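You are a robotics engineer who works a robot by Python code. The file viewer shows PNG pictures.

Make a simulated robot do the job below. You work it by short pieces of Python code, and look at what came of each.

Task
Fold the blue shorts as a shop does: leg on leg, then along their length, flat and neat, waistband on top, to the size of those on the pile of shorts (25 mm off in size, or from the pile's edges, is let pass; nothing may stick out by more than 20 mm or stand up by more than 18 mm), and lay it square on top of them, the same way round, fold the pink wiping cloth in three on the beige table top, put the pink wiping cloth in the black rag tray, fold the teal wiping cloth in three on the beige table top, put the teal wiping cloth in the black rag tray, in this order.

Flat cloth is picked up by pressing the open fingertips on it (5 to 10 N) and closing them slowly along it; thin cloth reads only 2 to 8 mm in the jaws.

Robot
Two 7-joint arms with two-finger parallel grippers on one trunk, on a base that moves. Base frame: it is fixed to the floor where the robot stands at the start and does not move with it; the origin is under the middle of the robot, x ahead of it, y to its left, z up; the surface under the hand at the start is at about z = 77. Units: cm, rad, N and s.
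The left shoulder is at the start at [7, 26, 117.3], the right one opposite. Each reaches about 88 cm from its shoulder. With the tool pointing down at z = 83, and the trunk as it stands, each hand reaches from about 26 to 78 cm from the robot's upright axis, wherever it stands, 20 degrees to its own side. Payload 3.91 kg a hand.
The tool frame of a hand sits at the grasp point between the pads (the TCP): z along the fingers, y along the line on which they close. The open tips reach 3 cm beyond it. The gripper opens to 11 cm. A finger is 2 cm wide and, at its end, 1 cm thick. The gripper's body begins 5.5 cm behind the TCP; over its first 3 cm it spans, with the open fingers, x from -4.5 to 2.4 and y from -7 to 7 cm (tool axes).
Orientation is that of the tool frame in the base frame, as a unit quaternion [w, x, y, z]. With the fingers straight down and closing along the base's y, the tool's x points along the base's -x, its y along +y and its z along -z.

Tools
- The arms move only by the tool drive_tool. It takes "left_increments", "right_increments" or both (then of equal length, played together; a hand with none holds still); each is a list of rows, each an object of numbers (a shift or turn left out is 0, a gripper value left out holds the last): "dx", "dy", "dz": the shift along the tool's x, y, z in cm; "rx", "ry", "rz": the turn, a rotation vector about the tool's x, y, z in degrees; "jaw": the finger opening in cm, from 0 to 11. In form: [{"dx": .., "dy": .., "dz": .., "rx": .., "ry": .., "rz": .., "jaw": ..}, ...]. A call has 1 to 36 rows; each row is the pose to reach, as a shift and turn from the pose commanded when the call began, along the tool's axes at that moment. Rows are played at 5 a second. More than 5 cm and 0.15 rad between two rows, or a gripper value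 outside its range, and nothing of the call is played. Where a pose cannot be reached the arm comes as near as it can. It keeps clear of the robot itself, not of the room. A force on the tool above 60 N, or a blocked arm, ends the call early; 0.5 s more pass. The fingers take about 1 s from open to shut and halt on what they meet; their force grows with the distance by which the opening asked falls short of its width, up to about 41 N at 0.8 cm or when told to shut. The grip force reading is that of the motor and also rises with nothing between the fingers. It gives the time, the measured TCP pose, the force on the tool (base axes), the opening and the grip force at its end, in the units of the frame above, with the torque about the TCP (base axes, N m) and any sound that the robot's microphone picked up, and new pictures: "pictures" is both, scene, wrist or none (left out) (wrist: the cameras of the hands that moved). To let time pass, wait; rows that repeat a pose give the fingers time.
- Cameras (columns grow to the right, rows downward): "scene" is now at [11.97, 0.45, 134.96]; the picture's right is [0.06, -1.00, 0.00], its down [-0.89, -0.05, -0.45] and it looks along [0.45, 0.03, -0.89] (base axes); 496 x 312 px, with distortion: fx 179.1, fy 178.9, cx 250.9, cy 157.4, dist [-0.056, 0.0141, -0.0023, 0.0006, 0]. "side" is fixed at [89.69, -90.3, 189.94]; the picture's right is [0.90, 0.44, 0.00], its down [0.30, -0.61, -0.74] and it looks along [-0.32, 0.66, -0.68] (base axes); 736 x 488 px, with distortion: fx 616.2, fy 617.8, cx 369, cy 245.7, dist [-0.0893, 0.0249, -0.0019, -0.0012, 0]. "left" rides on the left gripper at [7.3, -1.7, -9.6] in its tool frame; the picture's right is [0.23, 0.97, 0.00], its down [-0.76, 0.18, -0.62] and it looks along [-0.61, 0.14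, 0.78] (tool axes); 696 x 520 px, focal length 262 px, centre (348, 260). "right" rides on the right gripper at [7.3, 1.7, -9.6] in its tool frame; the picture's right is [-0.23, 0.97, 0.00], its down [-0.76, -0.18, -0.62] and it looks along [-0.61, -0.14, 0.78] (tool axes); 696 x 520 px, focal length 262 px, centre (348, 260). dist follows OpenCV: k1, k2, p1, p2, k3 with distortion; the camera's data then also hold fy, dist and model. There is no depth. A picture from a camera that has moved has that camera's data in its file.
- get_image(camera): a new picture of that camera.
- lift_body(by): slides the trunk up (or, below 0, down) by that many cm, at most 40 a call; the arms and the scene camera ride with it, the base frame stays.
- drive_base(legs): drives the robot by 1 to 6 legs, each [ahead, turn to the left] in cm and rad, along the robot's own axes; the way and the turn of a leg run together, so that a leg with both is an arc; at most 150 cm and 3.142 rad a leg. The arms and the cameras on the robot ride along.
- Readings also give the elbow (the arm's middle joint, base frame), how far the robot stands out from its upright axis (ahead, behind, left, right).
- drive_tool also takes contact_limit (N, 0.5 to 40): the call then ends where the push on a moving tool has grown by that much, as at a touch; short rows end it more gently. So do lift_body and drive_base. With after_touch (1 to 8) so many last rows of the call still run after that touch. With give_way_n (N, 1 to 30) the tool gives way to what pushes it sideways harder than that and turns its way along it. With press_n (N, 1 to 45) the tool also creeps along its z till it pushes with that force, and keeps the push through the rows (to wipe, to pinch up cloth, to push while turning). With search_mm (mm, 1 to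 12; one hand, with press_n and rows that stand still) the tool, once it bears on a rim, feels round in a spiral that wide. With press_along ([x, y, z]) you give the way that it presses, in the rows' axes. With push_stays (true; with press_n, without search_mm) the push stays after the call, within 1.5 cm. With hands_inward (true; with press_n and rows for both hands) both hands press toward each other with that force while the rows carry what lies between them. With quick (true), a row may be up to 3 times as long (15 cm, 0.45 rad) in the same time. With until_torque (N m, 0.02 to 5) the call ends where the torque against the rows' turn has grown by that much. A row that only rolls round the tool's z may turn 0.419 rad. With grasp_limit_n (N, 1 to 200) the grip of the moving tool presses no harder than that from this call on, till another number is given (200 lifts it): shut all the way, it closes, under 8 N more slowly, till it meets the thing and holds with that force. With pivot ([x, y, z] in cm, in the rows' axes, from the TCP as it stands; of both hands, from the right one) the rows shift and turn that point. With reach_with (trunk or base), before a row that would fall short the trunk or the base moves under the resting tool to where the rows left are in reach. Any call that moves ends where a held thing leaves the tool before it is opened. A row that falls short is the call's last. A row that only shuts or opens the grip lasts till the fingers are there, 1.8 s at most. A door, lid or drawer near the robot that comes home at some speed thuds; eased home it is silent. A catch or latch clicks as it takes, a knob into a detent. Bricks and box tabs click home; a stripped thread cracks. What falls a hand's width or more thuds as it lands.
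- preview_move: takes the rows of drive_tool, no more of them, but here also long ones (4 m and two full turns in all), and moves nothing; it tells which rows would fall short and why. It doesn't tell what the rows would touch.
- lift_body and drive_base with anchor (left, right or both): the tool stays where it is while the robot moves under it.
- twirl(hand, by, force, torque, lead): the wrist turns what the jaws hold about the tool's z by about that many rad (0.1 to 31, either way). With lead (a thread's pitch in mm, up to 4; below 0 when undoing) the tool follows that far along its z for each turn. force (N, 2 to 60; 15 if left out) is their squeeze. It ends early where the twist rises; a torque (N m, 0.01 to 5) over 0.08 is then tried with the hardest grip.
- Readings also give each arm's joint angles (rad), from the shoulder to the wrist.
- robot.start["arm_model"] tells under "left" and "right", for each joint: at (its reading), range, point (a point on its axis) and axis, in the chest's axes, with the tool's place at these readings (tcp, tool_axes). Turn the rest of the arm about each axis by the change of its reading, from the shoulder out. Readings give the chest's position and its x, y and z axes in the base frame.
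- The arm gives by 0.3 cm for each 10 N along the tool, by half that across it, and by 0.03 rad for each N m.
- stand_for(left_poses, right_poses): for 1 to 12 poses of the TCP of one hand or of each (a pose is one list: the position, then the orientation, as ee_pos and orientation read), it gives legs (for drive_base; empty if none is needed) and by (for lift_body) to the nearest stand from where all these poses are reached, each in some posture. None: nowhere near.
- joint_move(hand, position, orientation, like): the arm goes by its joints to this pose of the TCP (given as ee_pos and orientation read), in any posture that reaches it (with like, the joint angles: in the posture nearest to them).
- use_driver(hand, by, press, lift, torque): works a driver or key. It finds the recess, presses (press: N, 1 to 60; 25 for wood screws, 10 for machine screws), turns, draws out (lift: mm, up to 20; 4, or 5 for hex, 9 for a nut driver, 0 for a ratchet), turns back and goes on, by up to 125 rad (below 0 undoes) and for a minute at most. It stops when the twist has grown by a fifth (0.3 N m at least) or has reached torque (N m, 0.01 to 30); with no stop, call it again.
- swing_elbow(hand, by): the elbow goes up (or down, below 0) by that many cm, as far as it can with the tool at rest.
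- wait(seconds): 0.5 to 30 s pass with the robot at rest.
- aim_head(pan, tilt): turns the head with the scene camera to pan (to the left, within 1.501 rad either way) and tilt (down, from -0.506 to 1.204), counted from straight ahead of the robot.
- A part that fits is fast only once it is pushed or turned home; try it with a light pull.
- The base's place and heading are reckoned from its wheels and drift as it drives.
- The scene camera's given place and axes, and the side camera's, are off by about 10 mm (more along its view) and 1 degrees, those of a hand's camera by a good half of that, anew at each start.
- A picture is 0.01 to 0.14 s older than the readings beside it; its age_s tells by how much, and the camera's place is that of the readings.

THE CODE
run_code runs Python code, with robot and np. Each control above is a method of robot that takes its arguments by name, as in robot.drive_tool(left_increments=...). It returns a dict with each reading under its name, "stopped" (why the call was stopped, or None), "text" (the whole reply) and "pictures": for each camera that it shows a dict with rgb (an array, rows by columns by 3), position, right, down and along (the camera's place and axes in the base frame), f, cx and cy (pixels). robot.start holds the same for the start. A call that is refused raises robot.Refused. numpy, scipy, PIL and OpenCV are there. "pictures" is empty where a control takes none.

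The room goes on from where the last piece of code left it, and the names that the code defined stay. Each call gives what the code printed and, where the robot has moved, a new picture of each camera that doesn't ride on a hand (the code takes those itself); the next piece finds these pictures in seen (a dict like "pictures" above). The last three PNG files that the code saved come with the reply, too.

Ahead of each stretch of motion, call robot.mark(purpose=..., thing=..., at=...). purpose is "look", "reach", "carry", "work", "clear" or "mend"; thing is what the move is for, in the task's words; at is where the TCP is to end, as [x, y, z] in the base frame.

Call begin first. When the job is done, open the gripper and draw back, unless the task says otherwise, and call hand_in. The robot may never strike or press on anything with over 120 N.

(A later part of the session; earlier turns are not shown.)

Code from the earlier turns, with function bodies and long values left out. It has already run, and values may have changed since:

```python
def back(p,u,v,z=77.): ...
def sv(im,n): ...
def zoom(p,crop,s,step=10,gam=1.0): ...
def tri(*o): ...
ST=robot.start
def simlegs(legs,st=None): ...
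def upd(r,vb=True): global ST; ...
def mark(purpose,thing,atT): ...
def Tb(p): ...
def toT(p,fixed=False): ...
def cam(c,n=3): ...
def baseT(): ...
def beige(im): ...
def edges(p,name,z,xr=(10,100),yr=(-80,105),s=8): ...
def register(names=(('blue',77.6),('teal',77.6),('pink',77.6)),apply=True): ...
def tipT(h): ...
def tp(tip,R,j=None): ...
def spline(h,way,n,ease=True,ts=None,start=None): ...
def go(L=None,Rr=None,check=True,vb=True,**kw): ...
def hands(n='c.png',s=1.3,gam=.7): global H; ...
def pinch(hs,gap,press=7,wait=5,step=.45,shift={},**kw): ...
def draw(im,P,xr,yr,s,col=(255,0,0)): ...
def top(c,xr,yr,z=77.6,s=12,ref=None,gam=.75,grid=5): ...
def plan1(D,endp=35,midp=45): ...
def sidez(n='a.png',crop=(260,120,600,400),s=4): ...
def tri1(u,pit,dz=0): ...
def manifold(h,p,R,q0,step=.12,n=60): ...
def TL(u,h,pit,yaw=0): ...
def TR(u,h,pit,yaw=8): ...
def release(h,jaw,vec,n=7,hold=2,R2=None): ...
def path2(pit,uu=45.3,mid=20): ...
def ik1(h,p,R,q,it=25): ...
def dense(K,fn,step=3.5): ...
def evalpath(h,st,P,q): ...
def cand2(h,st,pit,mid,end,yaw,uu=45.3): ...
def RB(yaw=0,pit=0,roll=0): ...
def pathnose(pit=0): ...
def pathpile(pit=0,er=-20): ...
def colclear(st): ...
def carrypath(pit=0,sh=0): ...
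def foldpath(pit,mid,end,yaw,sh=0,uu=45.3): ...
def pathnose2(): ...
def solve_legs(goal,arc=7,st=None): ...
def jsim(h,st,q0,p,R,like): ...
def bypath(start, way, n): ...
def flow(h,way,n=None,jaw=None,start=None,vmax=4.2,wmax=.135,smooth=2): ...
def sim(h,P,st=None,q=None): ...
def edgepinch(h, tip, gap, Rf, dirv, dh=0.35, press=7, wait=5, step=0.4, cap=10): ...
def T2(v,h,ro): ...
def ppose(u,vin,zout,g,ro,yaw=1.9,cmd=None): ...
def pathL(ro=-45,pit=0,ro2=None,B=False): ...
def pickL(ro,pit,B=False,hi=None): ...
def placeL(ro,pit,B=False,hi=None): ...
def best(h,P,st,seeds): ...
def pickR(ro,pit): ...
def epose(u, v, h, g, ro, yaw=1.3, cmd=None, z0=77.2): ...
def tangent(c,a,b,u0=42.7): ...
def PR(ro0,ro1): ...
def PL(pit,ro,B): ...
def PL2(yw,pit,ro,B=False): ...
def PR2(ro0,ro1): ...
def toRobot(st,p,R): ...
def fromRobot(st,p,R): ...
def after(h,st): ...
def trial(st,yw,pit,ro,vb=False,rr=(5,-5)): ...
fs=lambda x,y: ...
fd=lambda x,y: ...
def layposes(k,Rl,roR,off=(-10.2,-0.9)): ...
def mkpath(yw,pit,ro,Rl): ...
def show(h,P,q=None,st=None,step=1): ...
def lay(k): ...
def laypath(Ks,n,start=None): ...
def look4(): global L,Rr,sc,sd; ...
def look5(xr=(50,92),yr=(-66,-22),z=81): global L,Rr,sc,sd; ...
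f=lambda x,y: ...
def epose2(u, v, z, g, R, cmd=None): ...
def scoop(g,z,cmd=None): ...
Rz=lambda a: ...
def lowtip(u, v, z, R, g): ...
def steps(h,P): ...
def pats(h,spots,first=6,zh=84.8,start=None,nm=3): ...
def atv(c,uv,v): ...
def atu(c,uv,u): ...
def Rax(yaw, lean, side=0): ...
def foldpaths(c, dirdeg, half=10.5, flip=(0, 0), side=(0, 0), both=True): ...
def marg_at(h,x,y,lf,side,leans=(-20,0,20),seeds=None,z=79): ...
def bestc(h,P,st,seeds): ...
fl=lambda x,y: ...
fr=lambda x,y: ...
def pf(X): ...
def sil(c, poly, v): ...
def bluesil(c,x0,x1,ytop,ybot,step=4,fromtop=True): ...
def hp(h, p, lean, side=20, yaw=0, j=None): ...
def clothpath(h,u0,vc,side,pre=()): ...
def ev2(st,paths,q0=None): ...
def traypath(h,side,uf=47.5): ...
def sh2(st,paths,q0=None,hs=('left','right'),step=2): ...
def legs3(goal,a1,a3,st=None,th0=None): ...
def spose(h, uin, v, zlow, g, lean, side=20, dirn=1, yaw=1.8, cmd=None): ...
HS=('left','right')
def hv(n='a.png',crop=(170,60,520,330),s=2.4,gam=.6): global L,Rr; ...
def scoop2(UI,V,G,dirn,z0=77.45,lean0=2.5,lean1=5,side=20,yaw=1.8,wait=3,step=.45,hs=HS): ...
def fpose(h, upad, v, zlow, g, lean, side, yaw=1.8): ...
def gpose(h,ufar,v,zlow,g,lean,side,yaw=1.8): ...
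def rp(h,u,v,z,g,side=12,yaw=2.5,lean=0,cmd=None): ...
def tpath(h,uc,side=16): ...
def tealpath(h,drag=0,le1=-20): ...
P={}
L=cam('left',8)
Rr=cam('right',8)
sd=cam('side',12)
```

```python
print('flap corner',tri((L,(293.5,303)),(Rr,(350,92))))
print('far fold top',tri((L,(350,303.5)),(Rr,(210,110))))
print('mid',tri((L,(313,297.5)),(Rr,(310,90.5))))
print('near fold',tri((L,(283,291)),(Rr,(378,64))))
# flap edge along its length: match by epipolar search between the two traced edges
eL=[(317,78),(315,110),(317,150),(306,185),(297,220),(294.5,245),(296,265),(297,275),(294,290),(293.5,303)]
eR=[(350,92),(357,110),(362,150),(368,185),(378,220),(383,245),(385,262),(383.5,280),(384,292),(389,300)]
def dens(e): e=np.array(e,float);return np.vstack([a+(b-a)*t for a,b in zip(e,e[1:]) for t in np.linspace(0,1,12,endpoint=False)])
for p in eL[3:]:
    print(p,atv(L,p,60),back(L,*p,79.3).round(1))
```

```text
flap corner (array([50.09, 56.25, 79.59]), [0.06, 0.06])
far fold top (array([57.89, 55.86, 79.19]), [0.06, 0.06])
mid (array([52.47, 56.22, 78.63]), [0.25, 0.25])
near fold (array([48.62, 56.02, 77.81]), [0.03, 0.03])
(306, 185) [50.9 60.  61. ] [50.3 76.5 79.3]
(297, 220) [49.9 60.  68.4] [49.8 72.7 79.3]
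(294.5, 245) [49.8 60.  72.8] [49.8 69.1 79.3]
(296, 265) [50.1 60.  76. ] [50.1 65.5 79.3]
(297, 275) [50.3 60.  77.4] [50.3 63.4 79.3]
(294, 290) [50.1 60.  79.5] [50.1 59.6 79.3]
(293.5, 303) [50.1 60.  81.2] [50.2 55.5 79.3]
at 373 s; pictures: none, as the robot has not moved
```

```python
mark('reach','teal wiping cloth',(54.2,69.6,81))
C={'left':(54.45,78.1),'right':(53.95,61.1)};G=6.1
P={h:spline(h,[rp(h,*C[h],80.8,G,12,-1),rp(h,*C[h],78.3,G,12,-1)],8) for h in HS}
for h in HS:sim(h,P[h])
go(P['left'],P['right'])
S={h:[rp(h,*C[h],78.0,max(j,.8),12,-1,cmd=j) for j in[G,G,5.4,4.7,4.0,3.3,2.6,1.9,1.2,0,0]] for h in HS}
go(S['left'],S['right'],check=False,press_n=8)
hv('b.png')
mark('carry','teal wiping cloth',(54.2,69.6,86))
T1={h:tipT(h) for h in HS};print(T1)
if all(ST[h+'_finger_gap']>.4 for h in HS):
    P={h:spline(h,[hp(h,T1[h]+[0,0,4.5],0,13,-1,0)],6) for h in HS}
    go(P['left'],P['right'])
hv()
sv(zoom(cam('side'),(420,100,520,190),8,20,.7),'c.png')
```

```text
left rows 8 margin 0.35 jump 0.06 end [ 1.23  0.64 -1.76  1.81 -1.06 -0.25  1.01]
right rows 8 margin 0.26 jump 0.08 end [ 1.21  0.1  -1.74  1.61 -1.15 -0.36  1.5 ]
t 375.3 stopped None base [11.1 56.4  3.3] chest z 126.26
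  left [54.42 78.75 81.42] zdir [ 0.   -0.21 -0.98] gap 6.08 gf 0.0 F [0.6, -0.6, 1.9] q [1.239, 0.637, -1.766, 1.81, -1.051, -0.248, 1.012]
  right [53.92 60.46 81.4 ] zdir [ 0.01  0.21 -0.98] gap 6.06 gf 0.1 F [0.4, 0.5, 2.0] q [1.208, 0.103, -1.733, 1.597, -1.154, -0.358, 1.489]
t 380.1 stopped None base [11.1 56.4  3.3] chest z 126.26
  left [54.34 78.49 81.  ] zdir [-0.01 -0.21 -0.98] gap 1.27 gf 38.0 F [-0.8, -1.9, 7.5] q [1.232, 0.623, -1.766, 1.785, -1.054, -0.236, 0.997]
  right [53.85 60.69 81.1 ] zdir [-0.    0.21 -0.98] gap 1.33 gf 41.2 F [-2.5, 2.9, 9.3] q [1.199, 0.098, -1.733, 1.578, -1.145, -0.353, 1.468]
{'left': array([54.32, 77.87, 78.07]), 'right': array([53.85, 61.33, 78.17])}
t 381.8 stopped None base [11.1 56.4  3.3] chest z 126.26
  left [54.43 78.59 85.06] zdir [-0.   -0.22 -0.97] gap 1.22 gf 35.7 F [0.4, -2.9, -0.4] q [1.295, 0.66, -1.726, 1.885, -1.117, -0.204, 1.073]
  right [53.95 60.56 85.23] zdir [ 0.01  0.22 -0.98] gap 1.23 gf 37.8 F [-0.6, 3.2, 0.3] q [1.26, 0.115, -1.681, 1.684, -1.225, -0.339, 1.573]
at 382 s; pictures: scene, side, b.png, a.png, c.png
```

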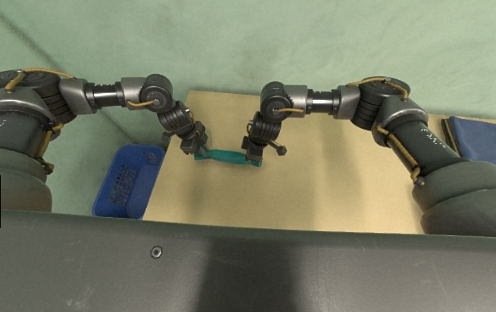

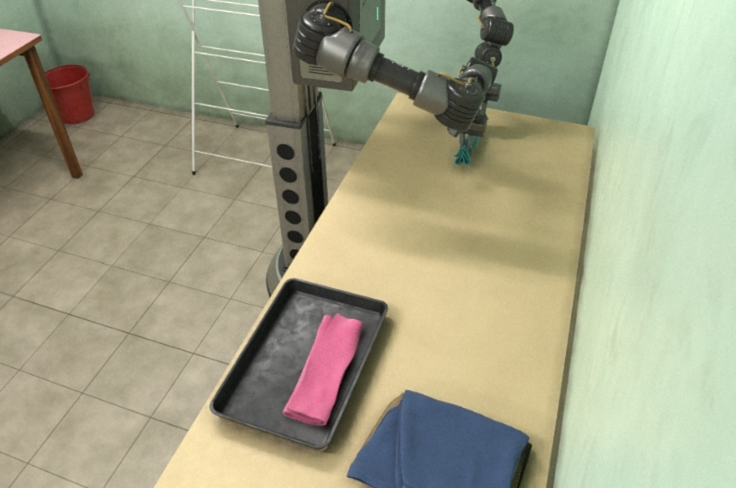

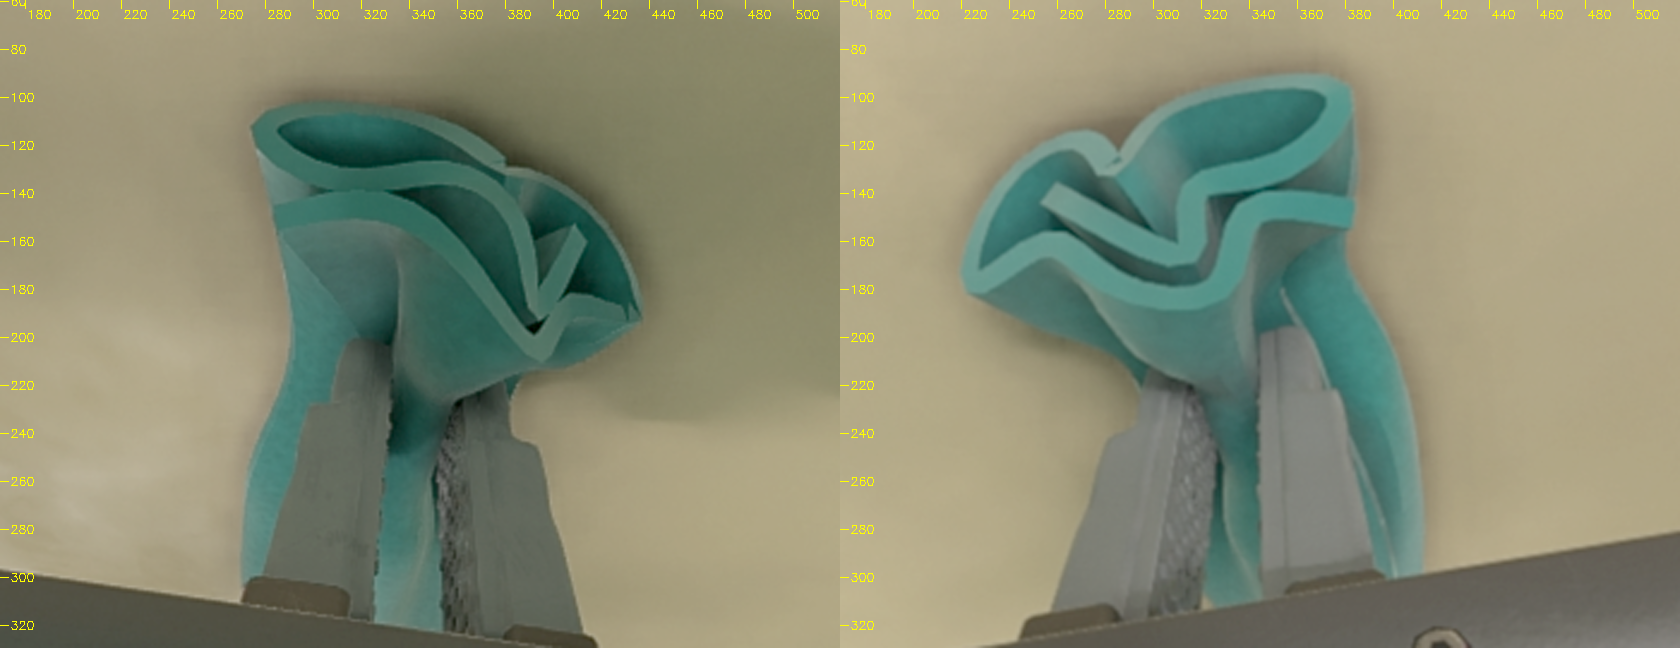

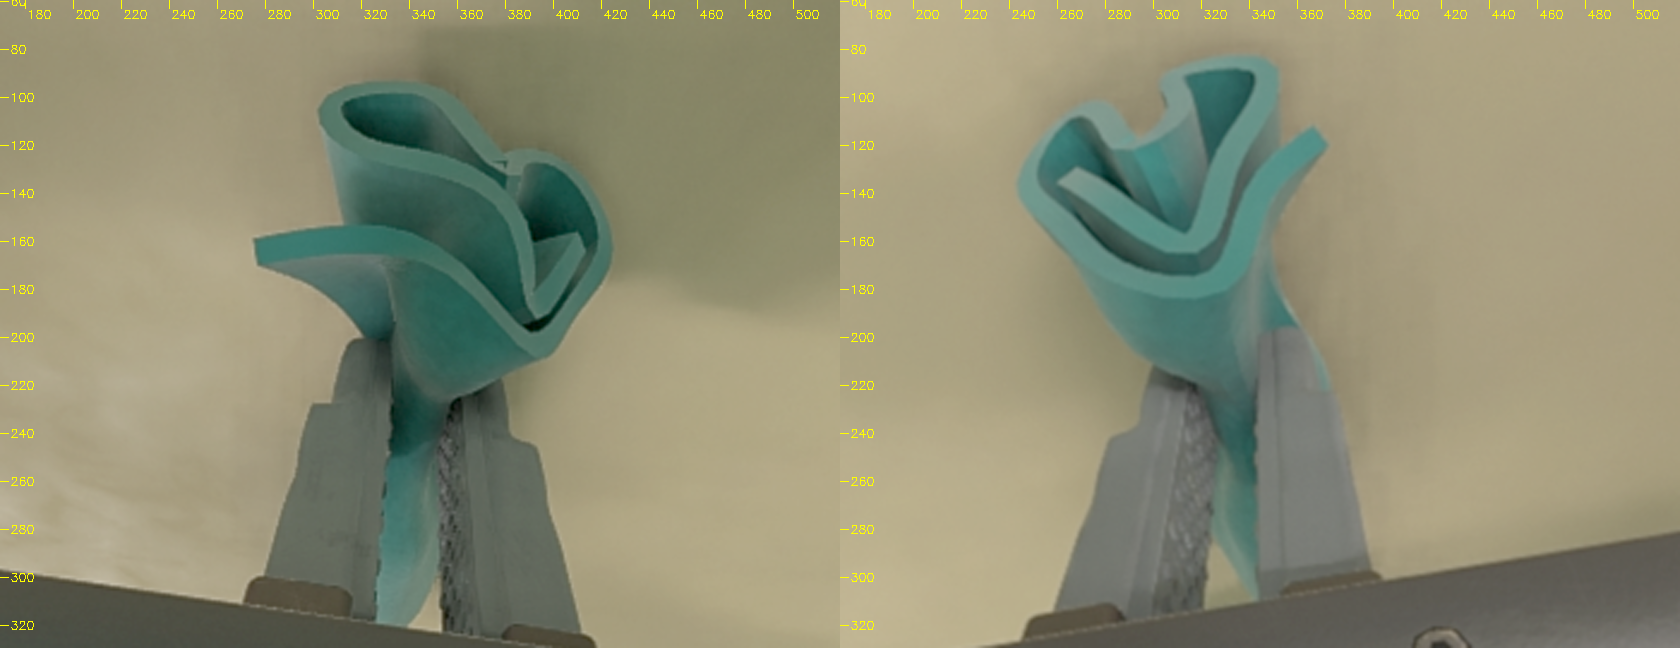

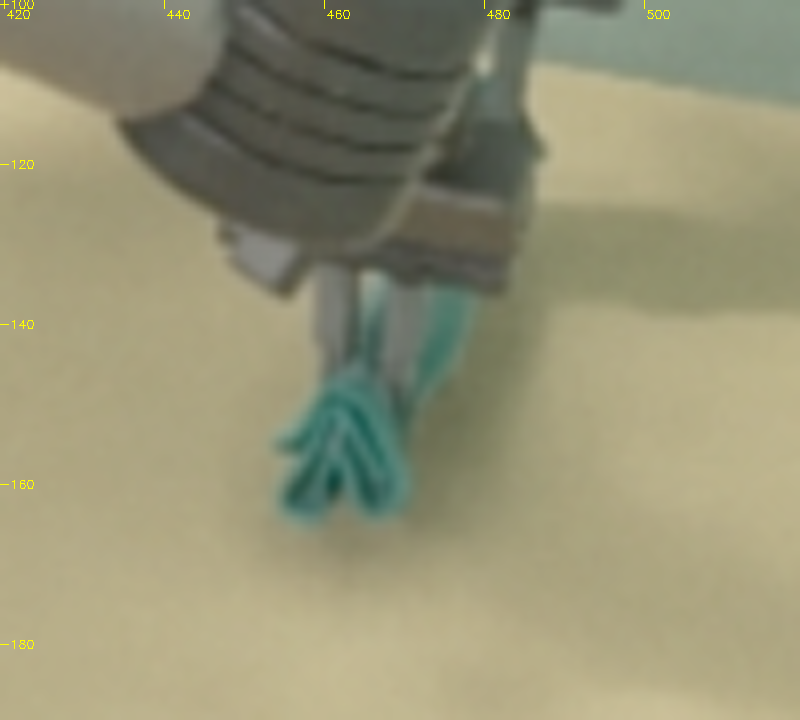

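```python
goal=(-9,-22,-7)
qs={h:np.array(ST[h+'_joint angles']) for h in HS}
print(ev2(goal+(9,),lambda h:tpath(h,31.5,13))[:2])
for a1 in(-14,-18,-22):
    legs=legs3(goal,a1,6);print(legs,simlegs(legs),simlegs(legs[:1])[0])
legs=legs3(goal,-18,6)
assert simlegs(legs)[1]<16.5
mark('carry','teal wiping cloth',(36,-17,91))
P={}
for h,sg in(('left',1),('right',-1)):
    P[h]=spline(h,[hp(h,tipT(h)+[0,-.08*sg,5.6],0,13.5,-1,0)],5)
go(P['left'],P['right'],vb=False)
r=upd(robot.drive_base(legs=legs))
register(names=());register(names=());print(baseT(),tipT('left'),tipT('right'))
hv()
sv(np.hstack([top('scene',(18,58),(-52,2),81,14,gam=.6),top('side',(18,58),(-52,2),81,14,gam=.6)]),'b.png')
sv(np.hstack([top(L,(18,58),(-52,2),77.6,14,gam=.5),top(Rr,(18,58),(-52,2),77.6,14,gam=.5)]),'c.png')
```

```text
(0.18, [0.19, 0.18])
[[-14.0, -1.8094], [84.6, 0.0], [6.0, 1.6294]] (array([ -9., -22.,  -7.]), np.float64(17.636021604980854)) [   3.04   65.54 -100.36]
[[-18.0, -1.7761], [86.69, 0.0], [6.0, 1.5962]] (array([ -9., -22.,  -7.]), np.float64(14.453604116471809)) [  0.49  68.04 -98.45]
[[-22.0, -1.7434], [88.81, 0.0], [6.0, 1.5635]] (array([ -9., -22.,  -7.]), np.float64(11.164271406583179)) [ -2.17  70.47 -96.58]
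t 396.5 stopped None base [ -5.6 -22.5  -6.4] chest z 126.09
  left [40.97 -7.69 90.71] zdir [-0.05 -0.23 -0.97] gap 1.1 gf 37.6 F [-0.3, -2.2, 0.0] q [1.4, 0.689, -1.676, 1.99, -1.204, -0.119, 1.175]
  right [ 37.5  -25.34  90.82] zdir [ 0.04  0.23 -0.97] gap 1.1 gf 35.7 F [-0.1, 2.7, 0.2] q [1.419, 0.12, -1.709, 1.801, -1.215, -0.223, 1.719]
shift at table middle [-1.42 -0.44  0.46] inliers 0.14 n [] 7833
shift at table middle [ 0.08 -0.01 -0.29] inliers 0.14 n [] 7133
(np.float64(-6.867454656451885), np.float64(-23.11332258752393), np.float64(-6.207037459400304)) [39.56 -8.87 87.79] [ 36.41 -25.15  87.9 ]
at 400 s; pictures: scene, side, a.png, b.png, c.png
```

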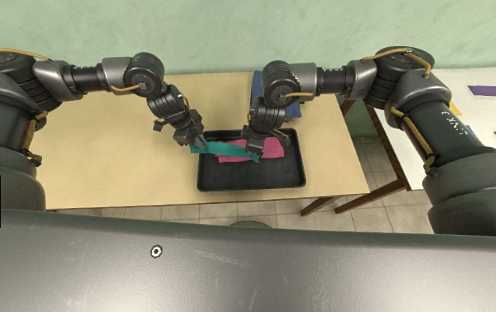

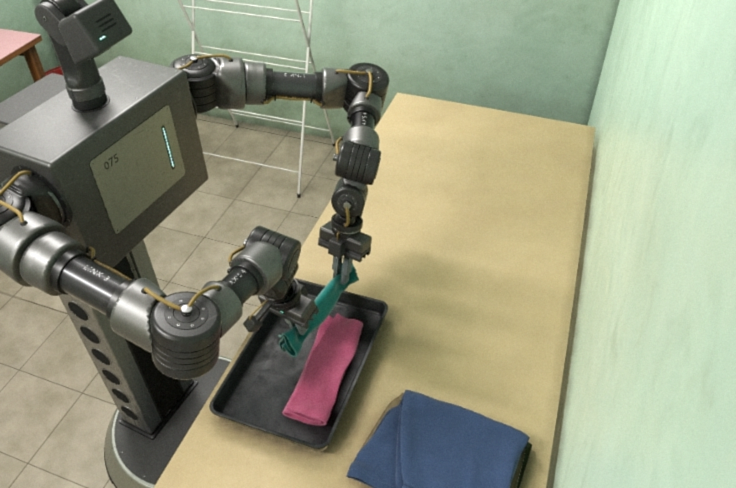

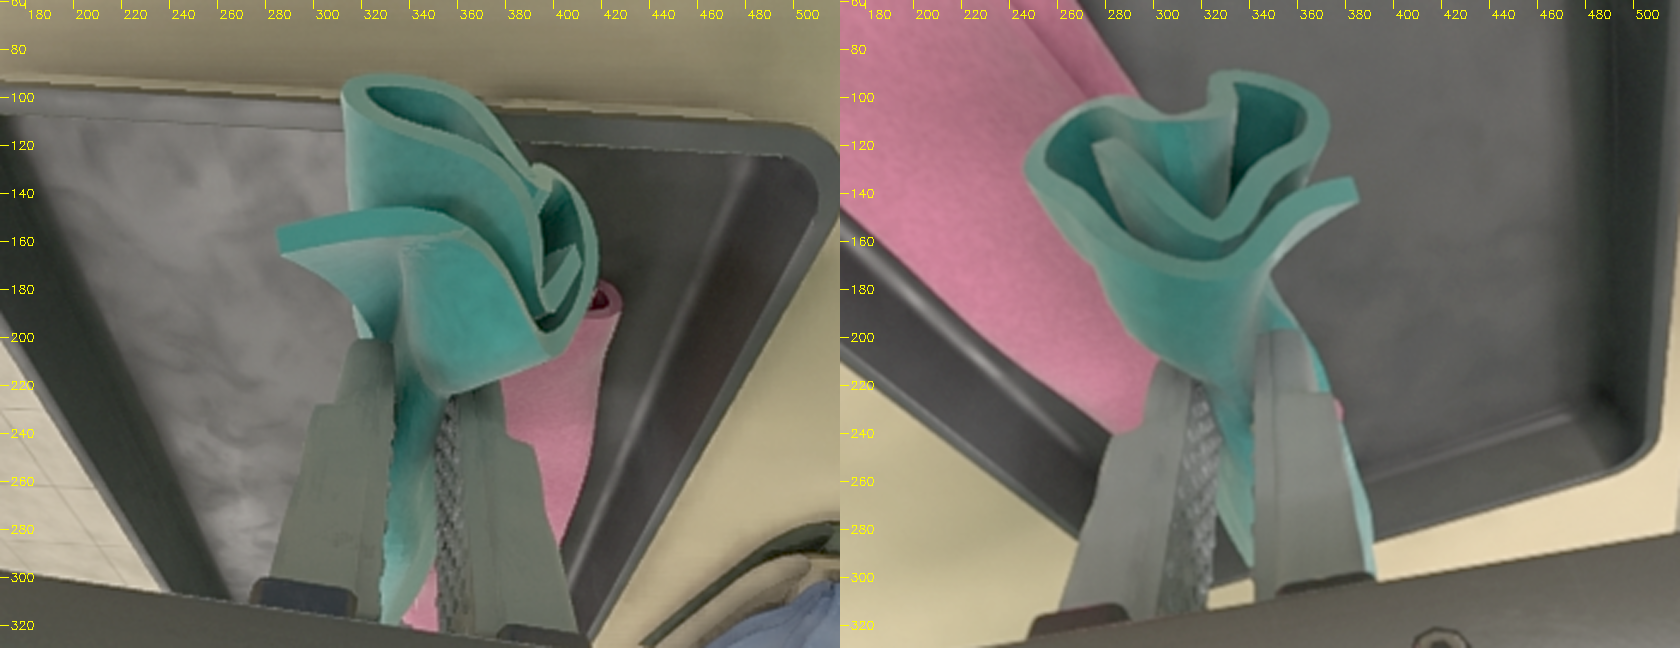

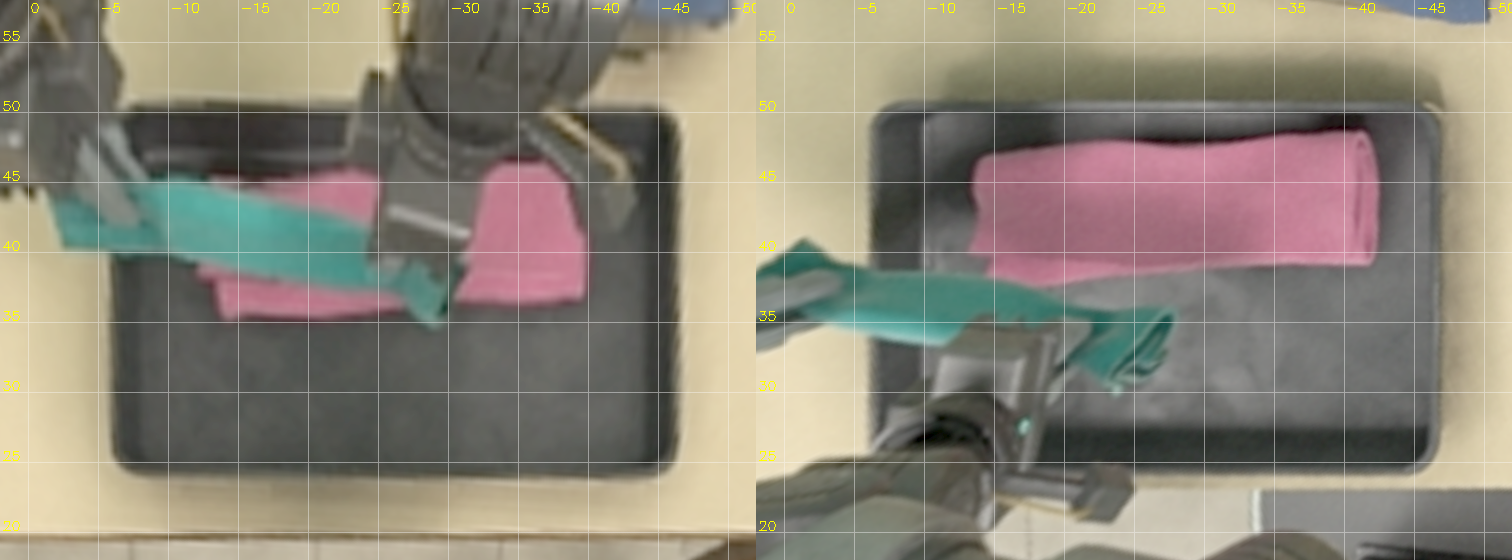

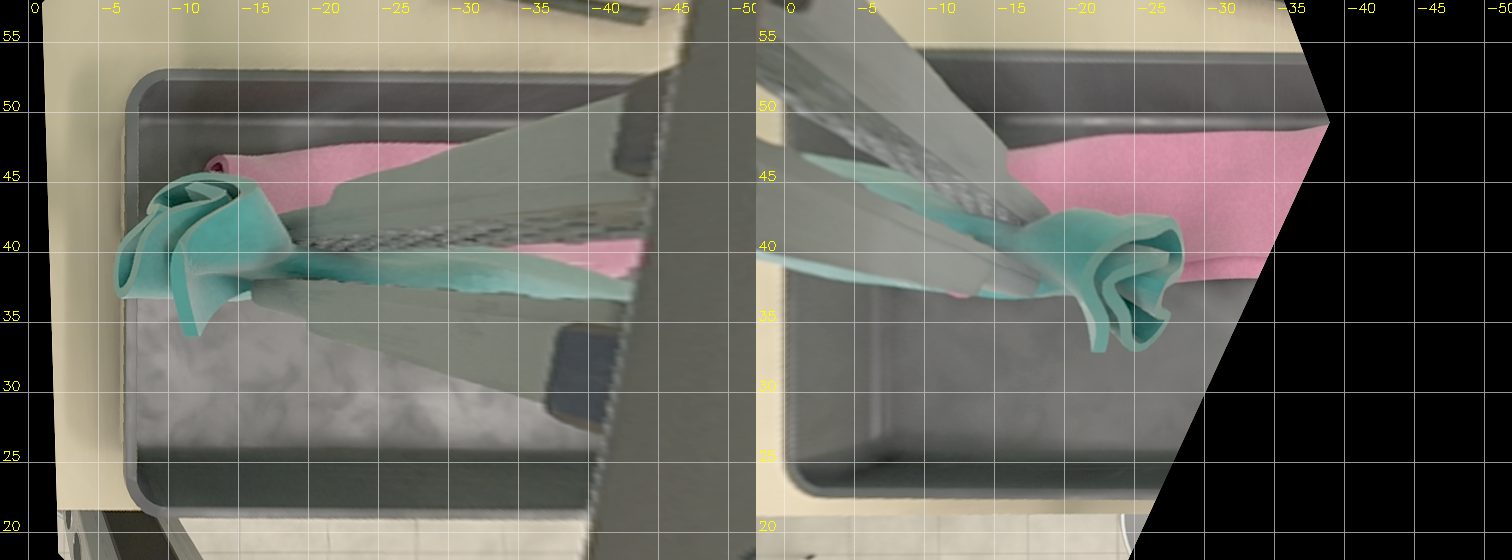

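```python
mark('carry','teal wiping cloth',(31.8,-26.1,82))
C={'left':(31.55,-17.85),'right':(31.95,-34.4)}
P={}
for h in HS:
    t=tipT(h);c=np.array(C[h]);m=t[:2]+.75*(c-t[:2])
    P[h]=spline(h,[hp(h,(*m,86.6),0,13.3,-1.2,0),hp(h,(*c,82.5),0,12.5,1.9,0),hp(h,(*c,79.0),0,12,1.9,0)],13)
    print(steps(h,P[h]));sim(h,P[h])
print([round(float(np.linalg.norm((a[0]+3*a[1][:,2])-(b[0]+3*b[1][:,2]))),2) for a,b in zip(P['left'],P['right'])])
go(P['left'],P['right'])
hv()
```

```text
(np.float64(1.86), 0.028)
left rows 13 margin 0.22 jump 0.08 end [ 1.19  0.42 -1.77  2.02 -1.17 -0.49  1.63]
(np.float64(1.7), 0.031)
right rows 13 margin 0.25 jump 0.05 end [ 1.26  0.34 -1.83  1.88 -1.09 -0.34  1.31]
[16.63, 16.69, 16.75, 16.81, 16.85, 16.84, 16.84, 16.79, 16.66, 16.56, 16.56, 16.56, 16.55]
t 402.9 stopped None base [ -6.9 -23.1  -6.3] chest z 126.14
  left [ 31.45 -17.32  82.09] zdir [ 0.01 -0.22 -0.98] gap 1.08 gf 41.4 F [-0.4, -2.1, 4.9] q [1.185, 0.415, -1.761, 2.012, -1.166, -0.487, 1.614]
  right [ 31.98 -34.96  82.24] zdir [-0.    0.21 -0.98] gap 1.2 gf 26.8 F [0.6, 2.6, 8.1] q [1.262, 0.346, -1.819, 1.883, -1.098, -0.337, 1.306]
at 403 s; pictures: scene, side, a.png
```

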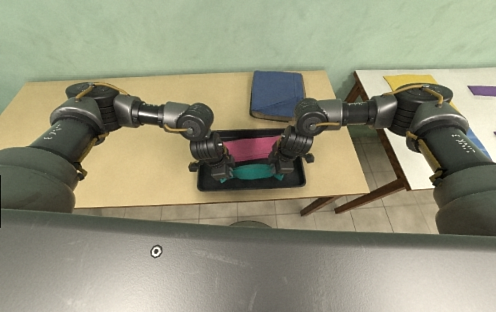

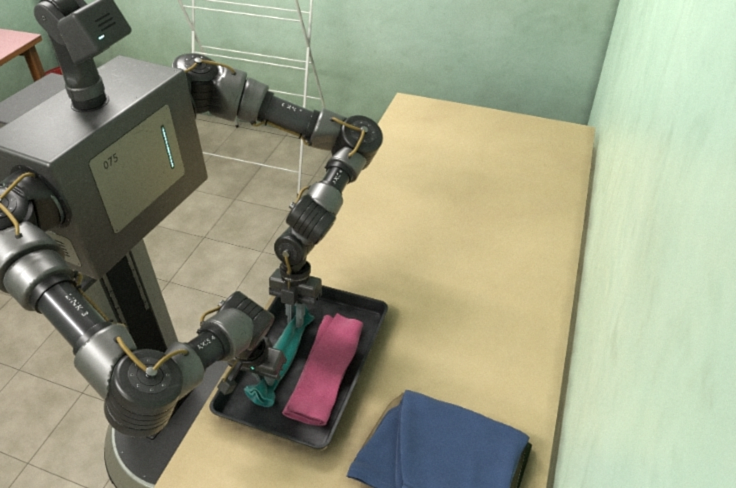

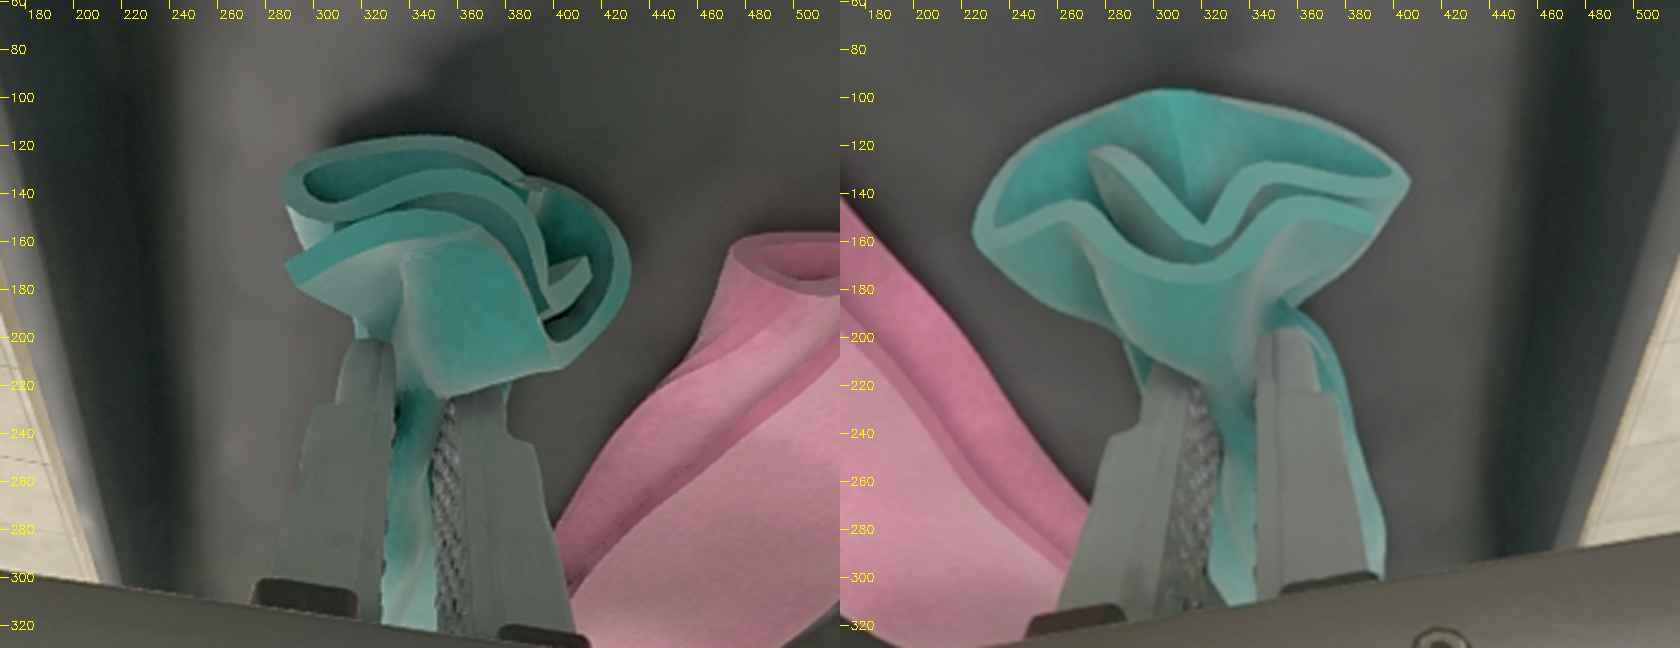

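```python
mark('clear','teal wiping cloth',(31.8,-26.1,88))
P={}
for h,sg in(('left',1),('right',-1)):
    c=np.array(C[h])
    P[h]=[hp(h,(c[0],c[1]+sg*dv,z),0,12,1.9,j) for z,j,dv in((79.15,1.9,0),(79.05,2.6,0),(78.9,3.3,0),(78.8,4.0,0),(78.7,4.7,0),(78.65,5.4,.1),(78.65,6.0,.25),(78.65,6.0,.4))]
    P[h]+=spline(h,[hp(h,(c[0],c[1]+sg*.4,85.5),0,15,1.9,6.0)],6,start=P[h][-1])
go(P['left'],P['right'])
hv(crop=(170,20,520,330))
sv(np.hstack([top(L,(22,50),(-30,-6),78.4,26,grid=2),top(Rr,(22,50),(-46,-22),78.4,26,grid=2)]),'b.png')
sv(np.hstack([top('scene',(18,58),(-52,2),78.6,14,gam=.6),top('side',(18,58),(-52,2),78.6,14,gam=.6)]),'c.png')
```

```text
t 406.2 stopped None base [ -6.9 -23.1  -6.3] chest z 126.11
  left [ 31.6  -16.65  88.3 ] zdir [ 0.01 -0.25 -0.97] gap 5.99 gf 0.1 F [0.2, 0.2, -0.2] q [1.293, 0.461, -1.695, 2.176, -1.243, -0.408, 1.768]
  right [ 31.93 -35.61  88.11] zdir [-0.01  0.26 -0.97] gap 6.02 gf 0.1 F [-0.3, 0.4, 0.4] q [1.351, 0.408, -1.742, 2.026, -1.155, -0.262, 1.4]
at 406 s; pictures: scene, side, a.png, b.png, c.png
```

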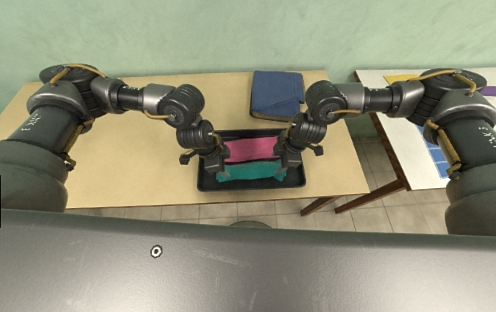

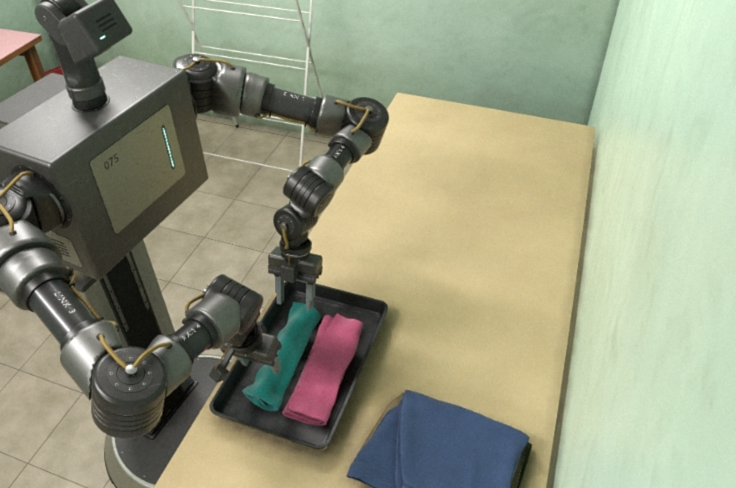

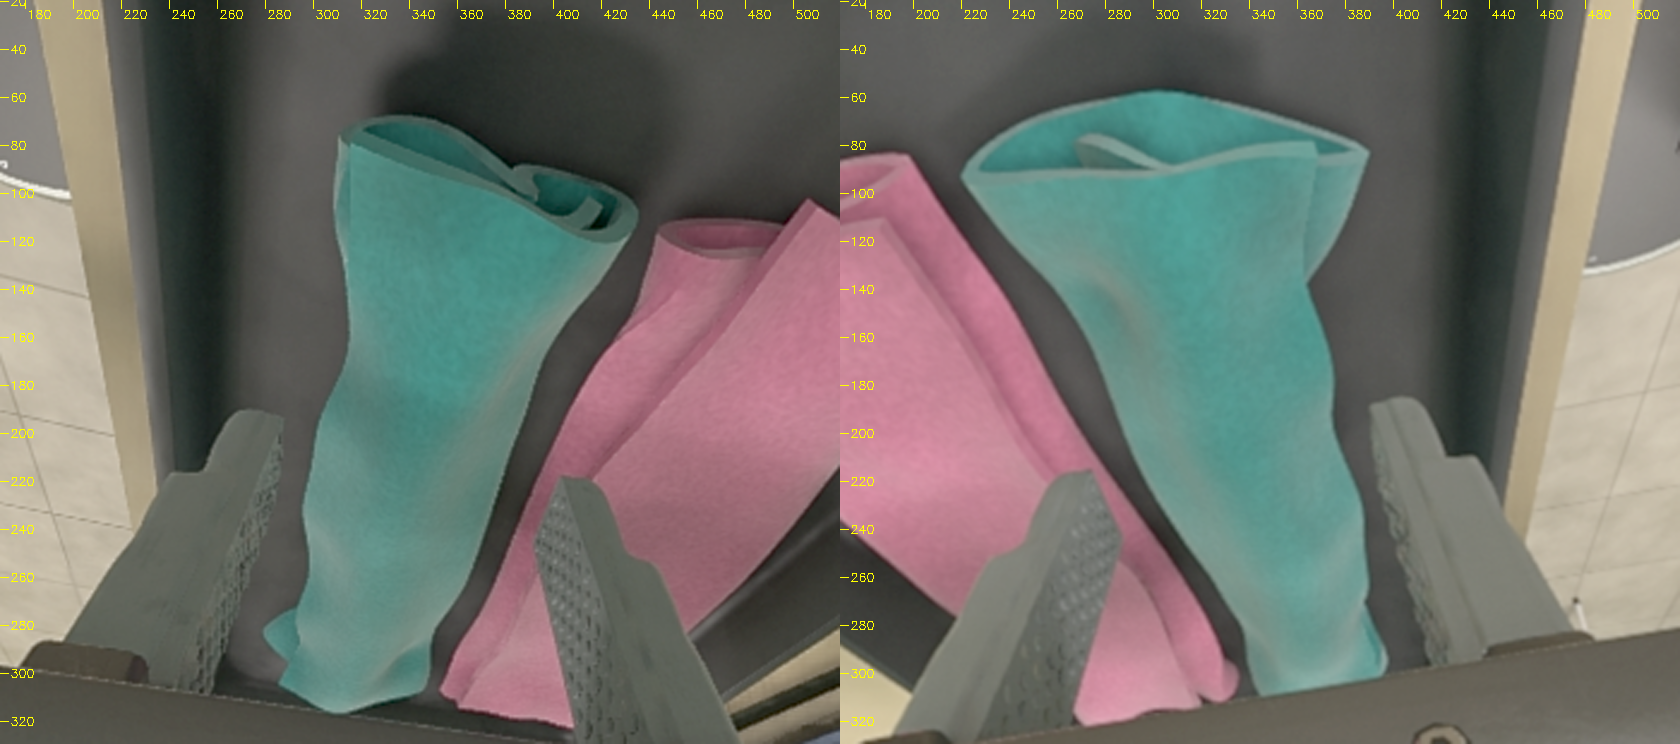

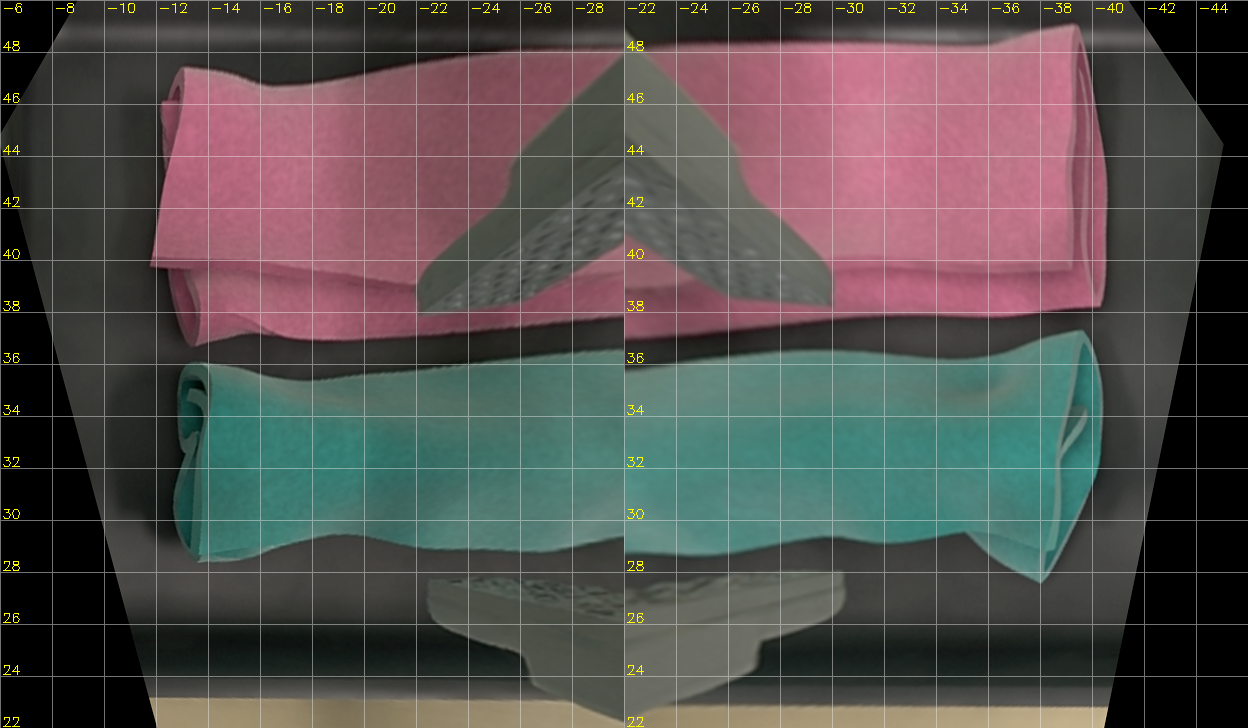

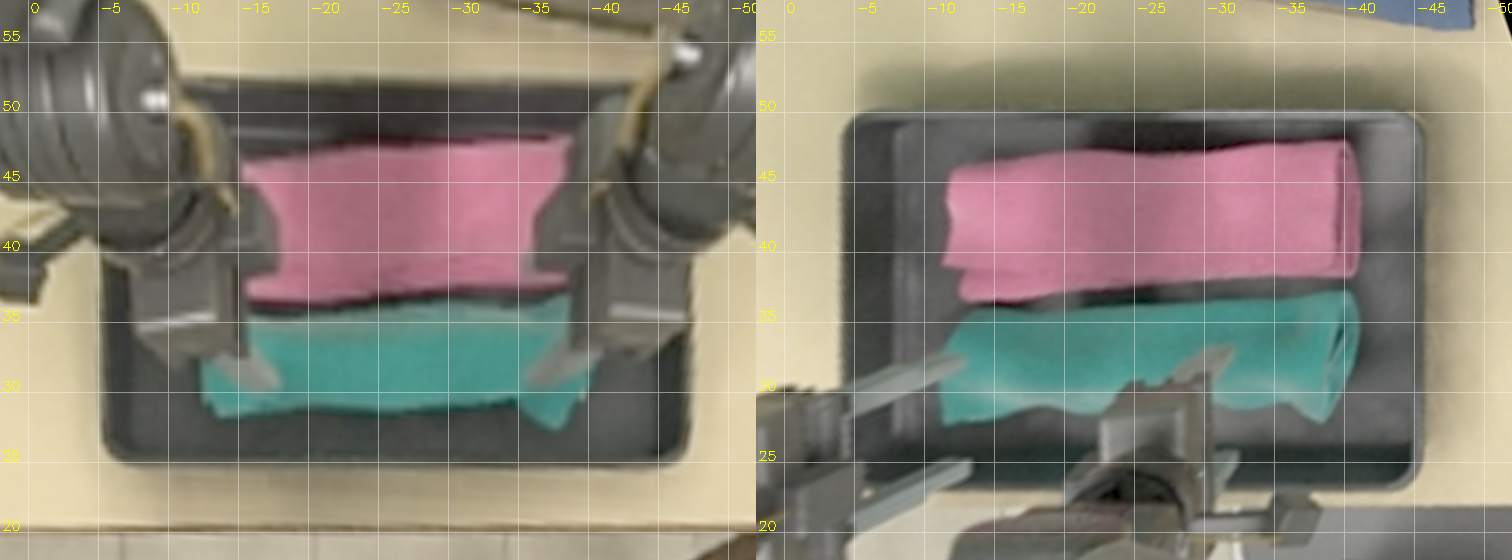

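```python
L=cam('left',8);Rr=cam('right',8);sd=cam('side',12)
sv(np.hstack([zoom(L,(295,55,445,185),5.5,10,.55),zoom(Rr,(210,45,400,175),5.5,10,.55)]),'a.png')
sv(zoom(sd,(230,290,345,425),8.5,10,.6),'b.png')
sv(np.hstack([zoom(L,(265,220,385,325),7,10,.55),zoom(Rr,(300,220,420,325),7,10,.55)]),'c.png')
print(tri((L,(311,316)),(Rr,(300,92))),tri((L,(280,283)),(Rr,(389,83))),tri((L,(347,305)),(Rr,(221,93))),tri((L,(286,304)),(Rr,(367,80))))
```

```text
(array([ 32.45, -39.63,  81.07]), [0.06, 0.06]) (array([ 27.68, -37.89,  78.04]), [0.08, 0.08]) (array([ 37.22, -39.67,  78.57]), [0.04, 0.04]) (array([ 29.02, -39.13,  80.23]), [0.02, 0.02])
at 406 s; pictures: a.png, b.png, c.png
```

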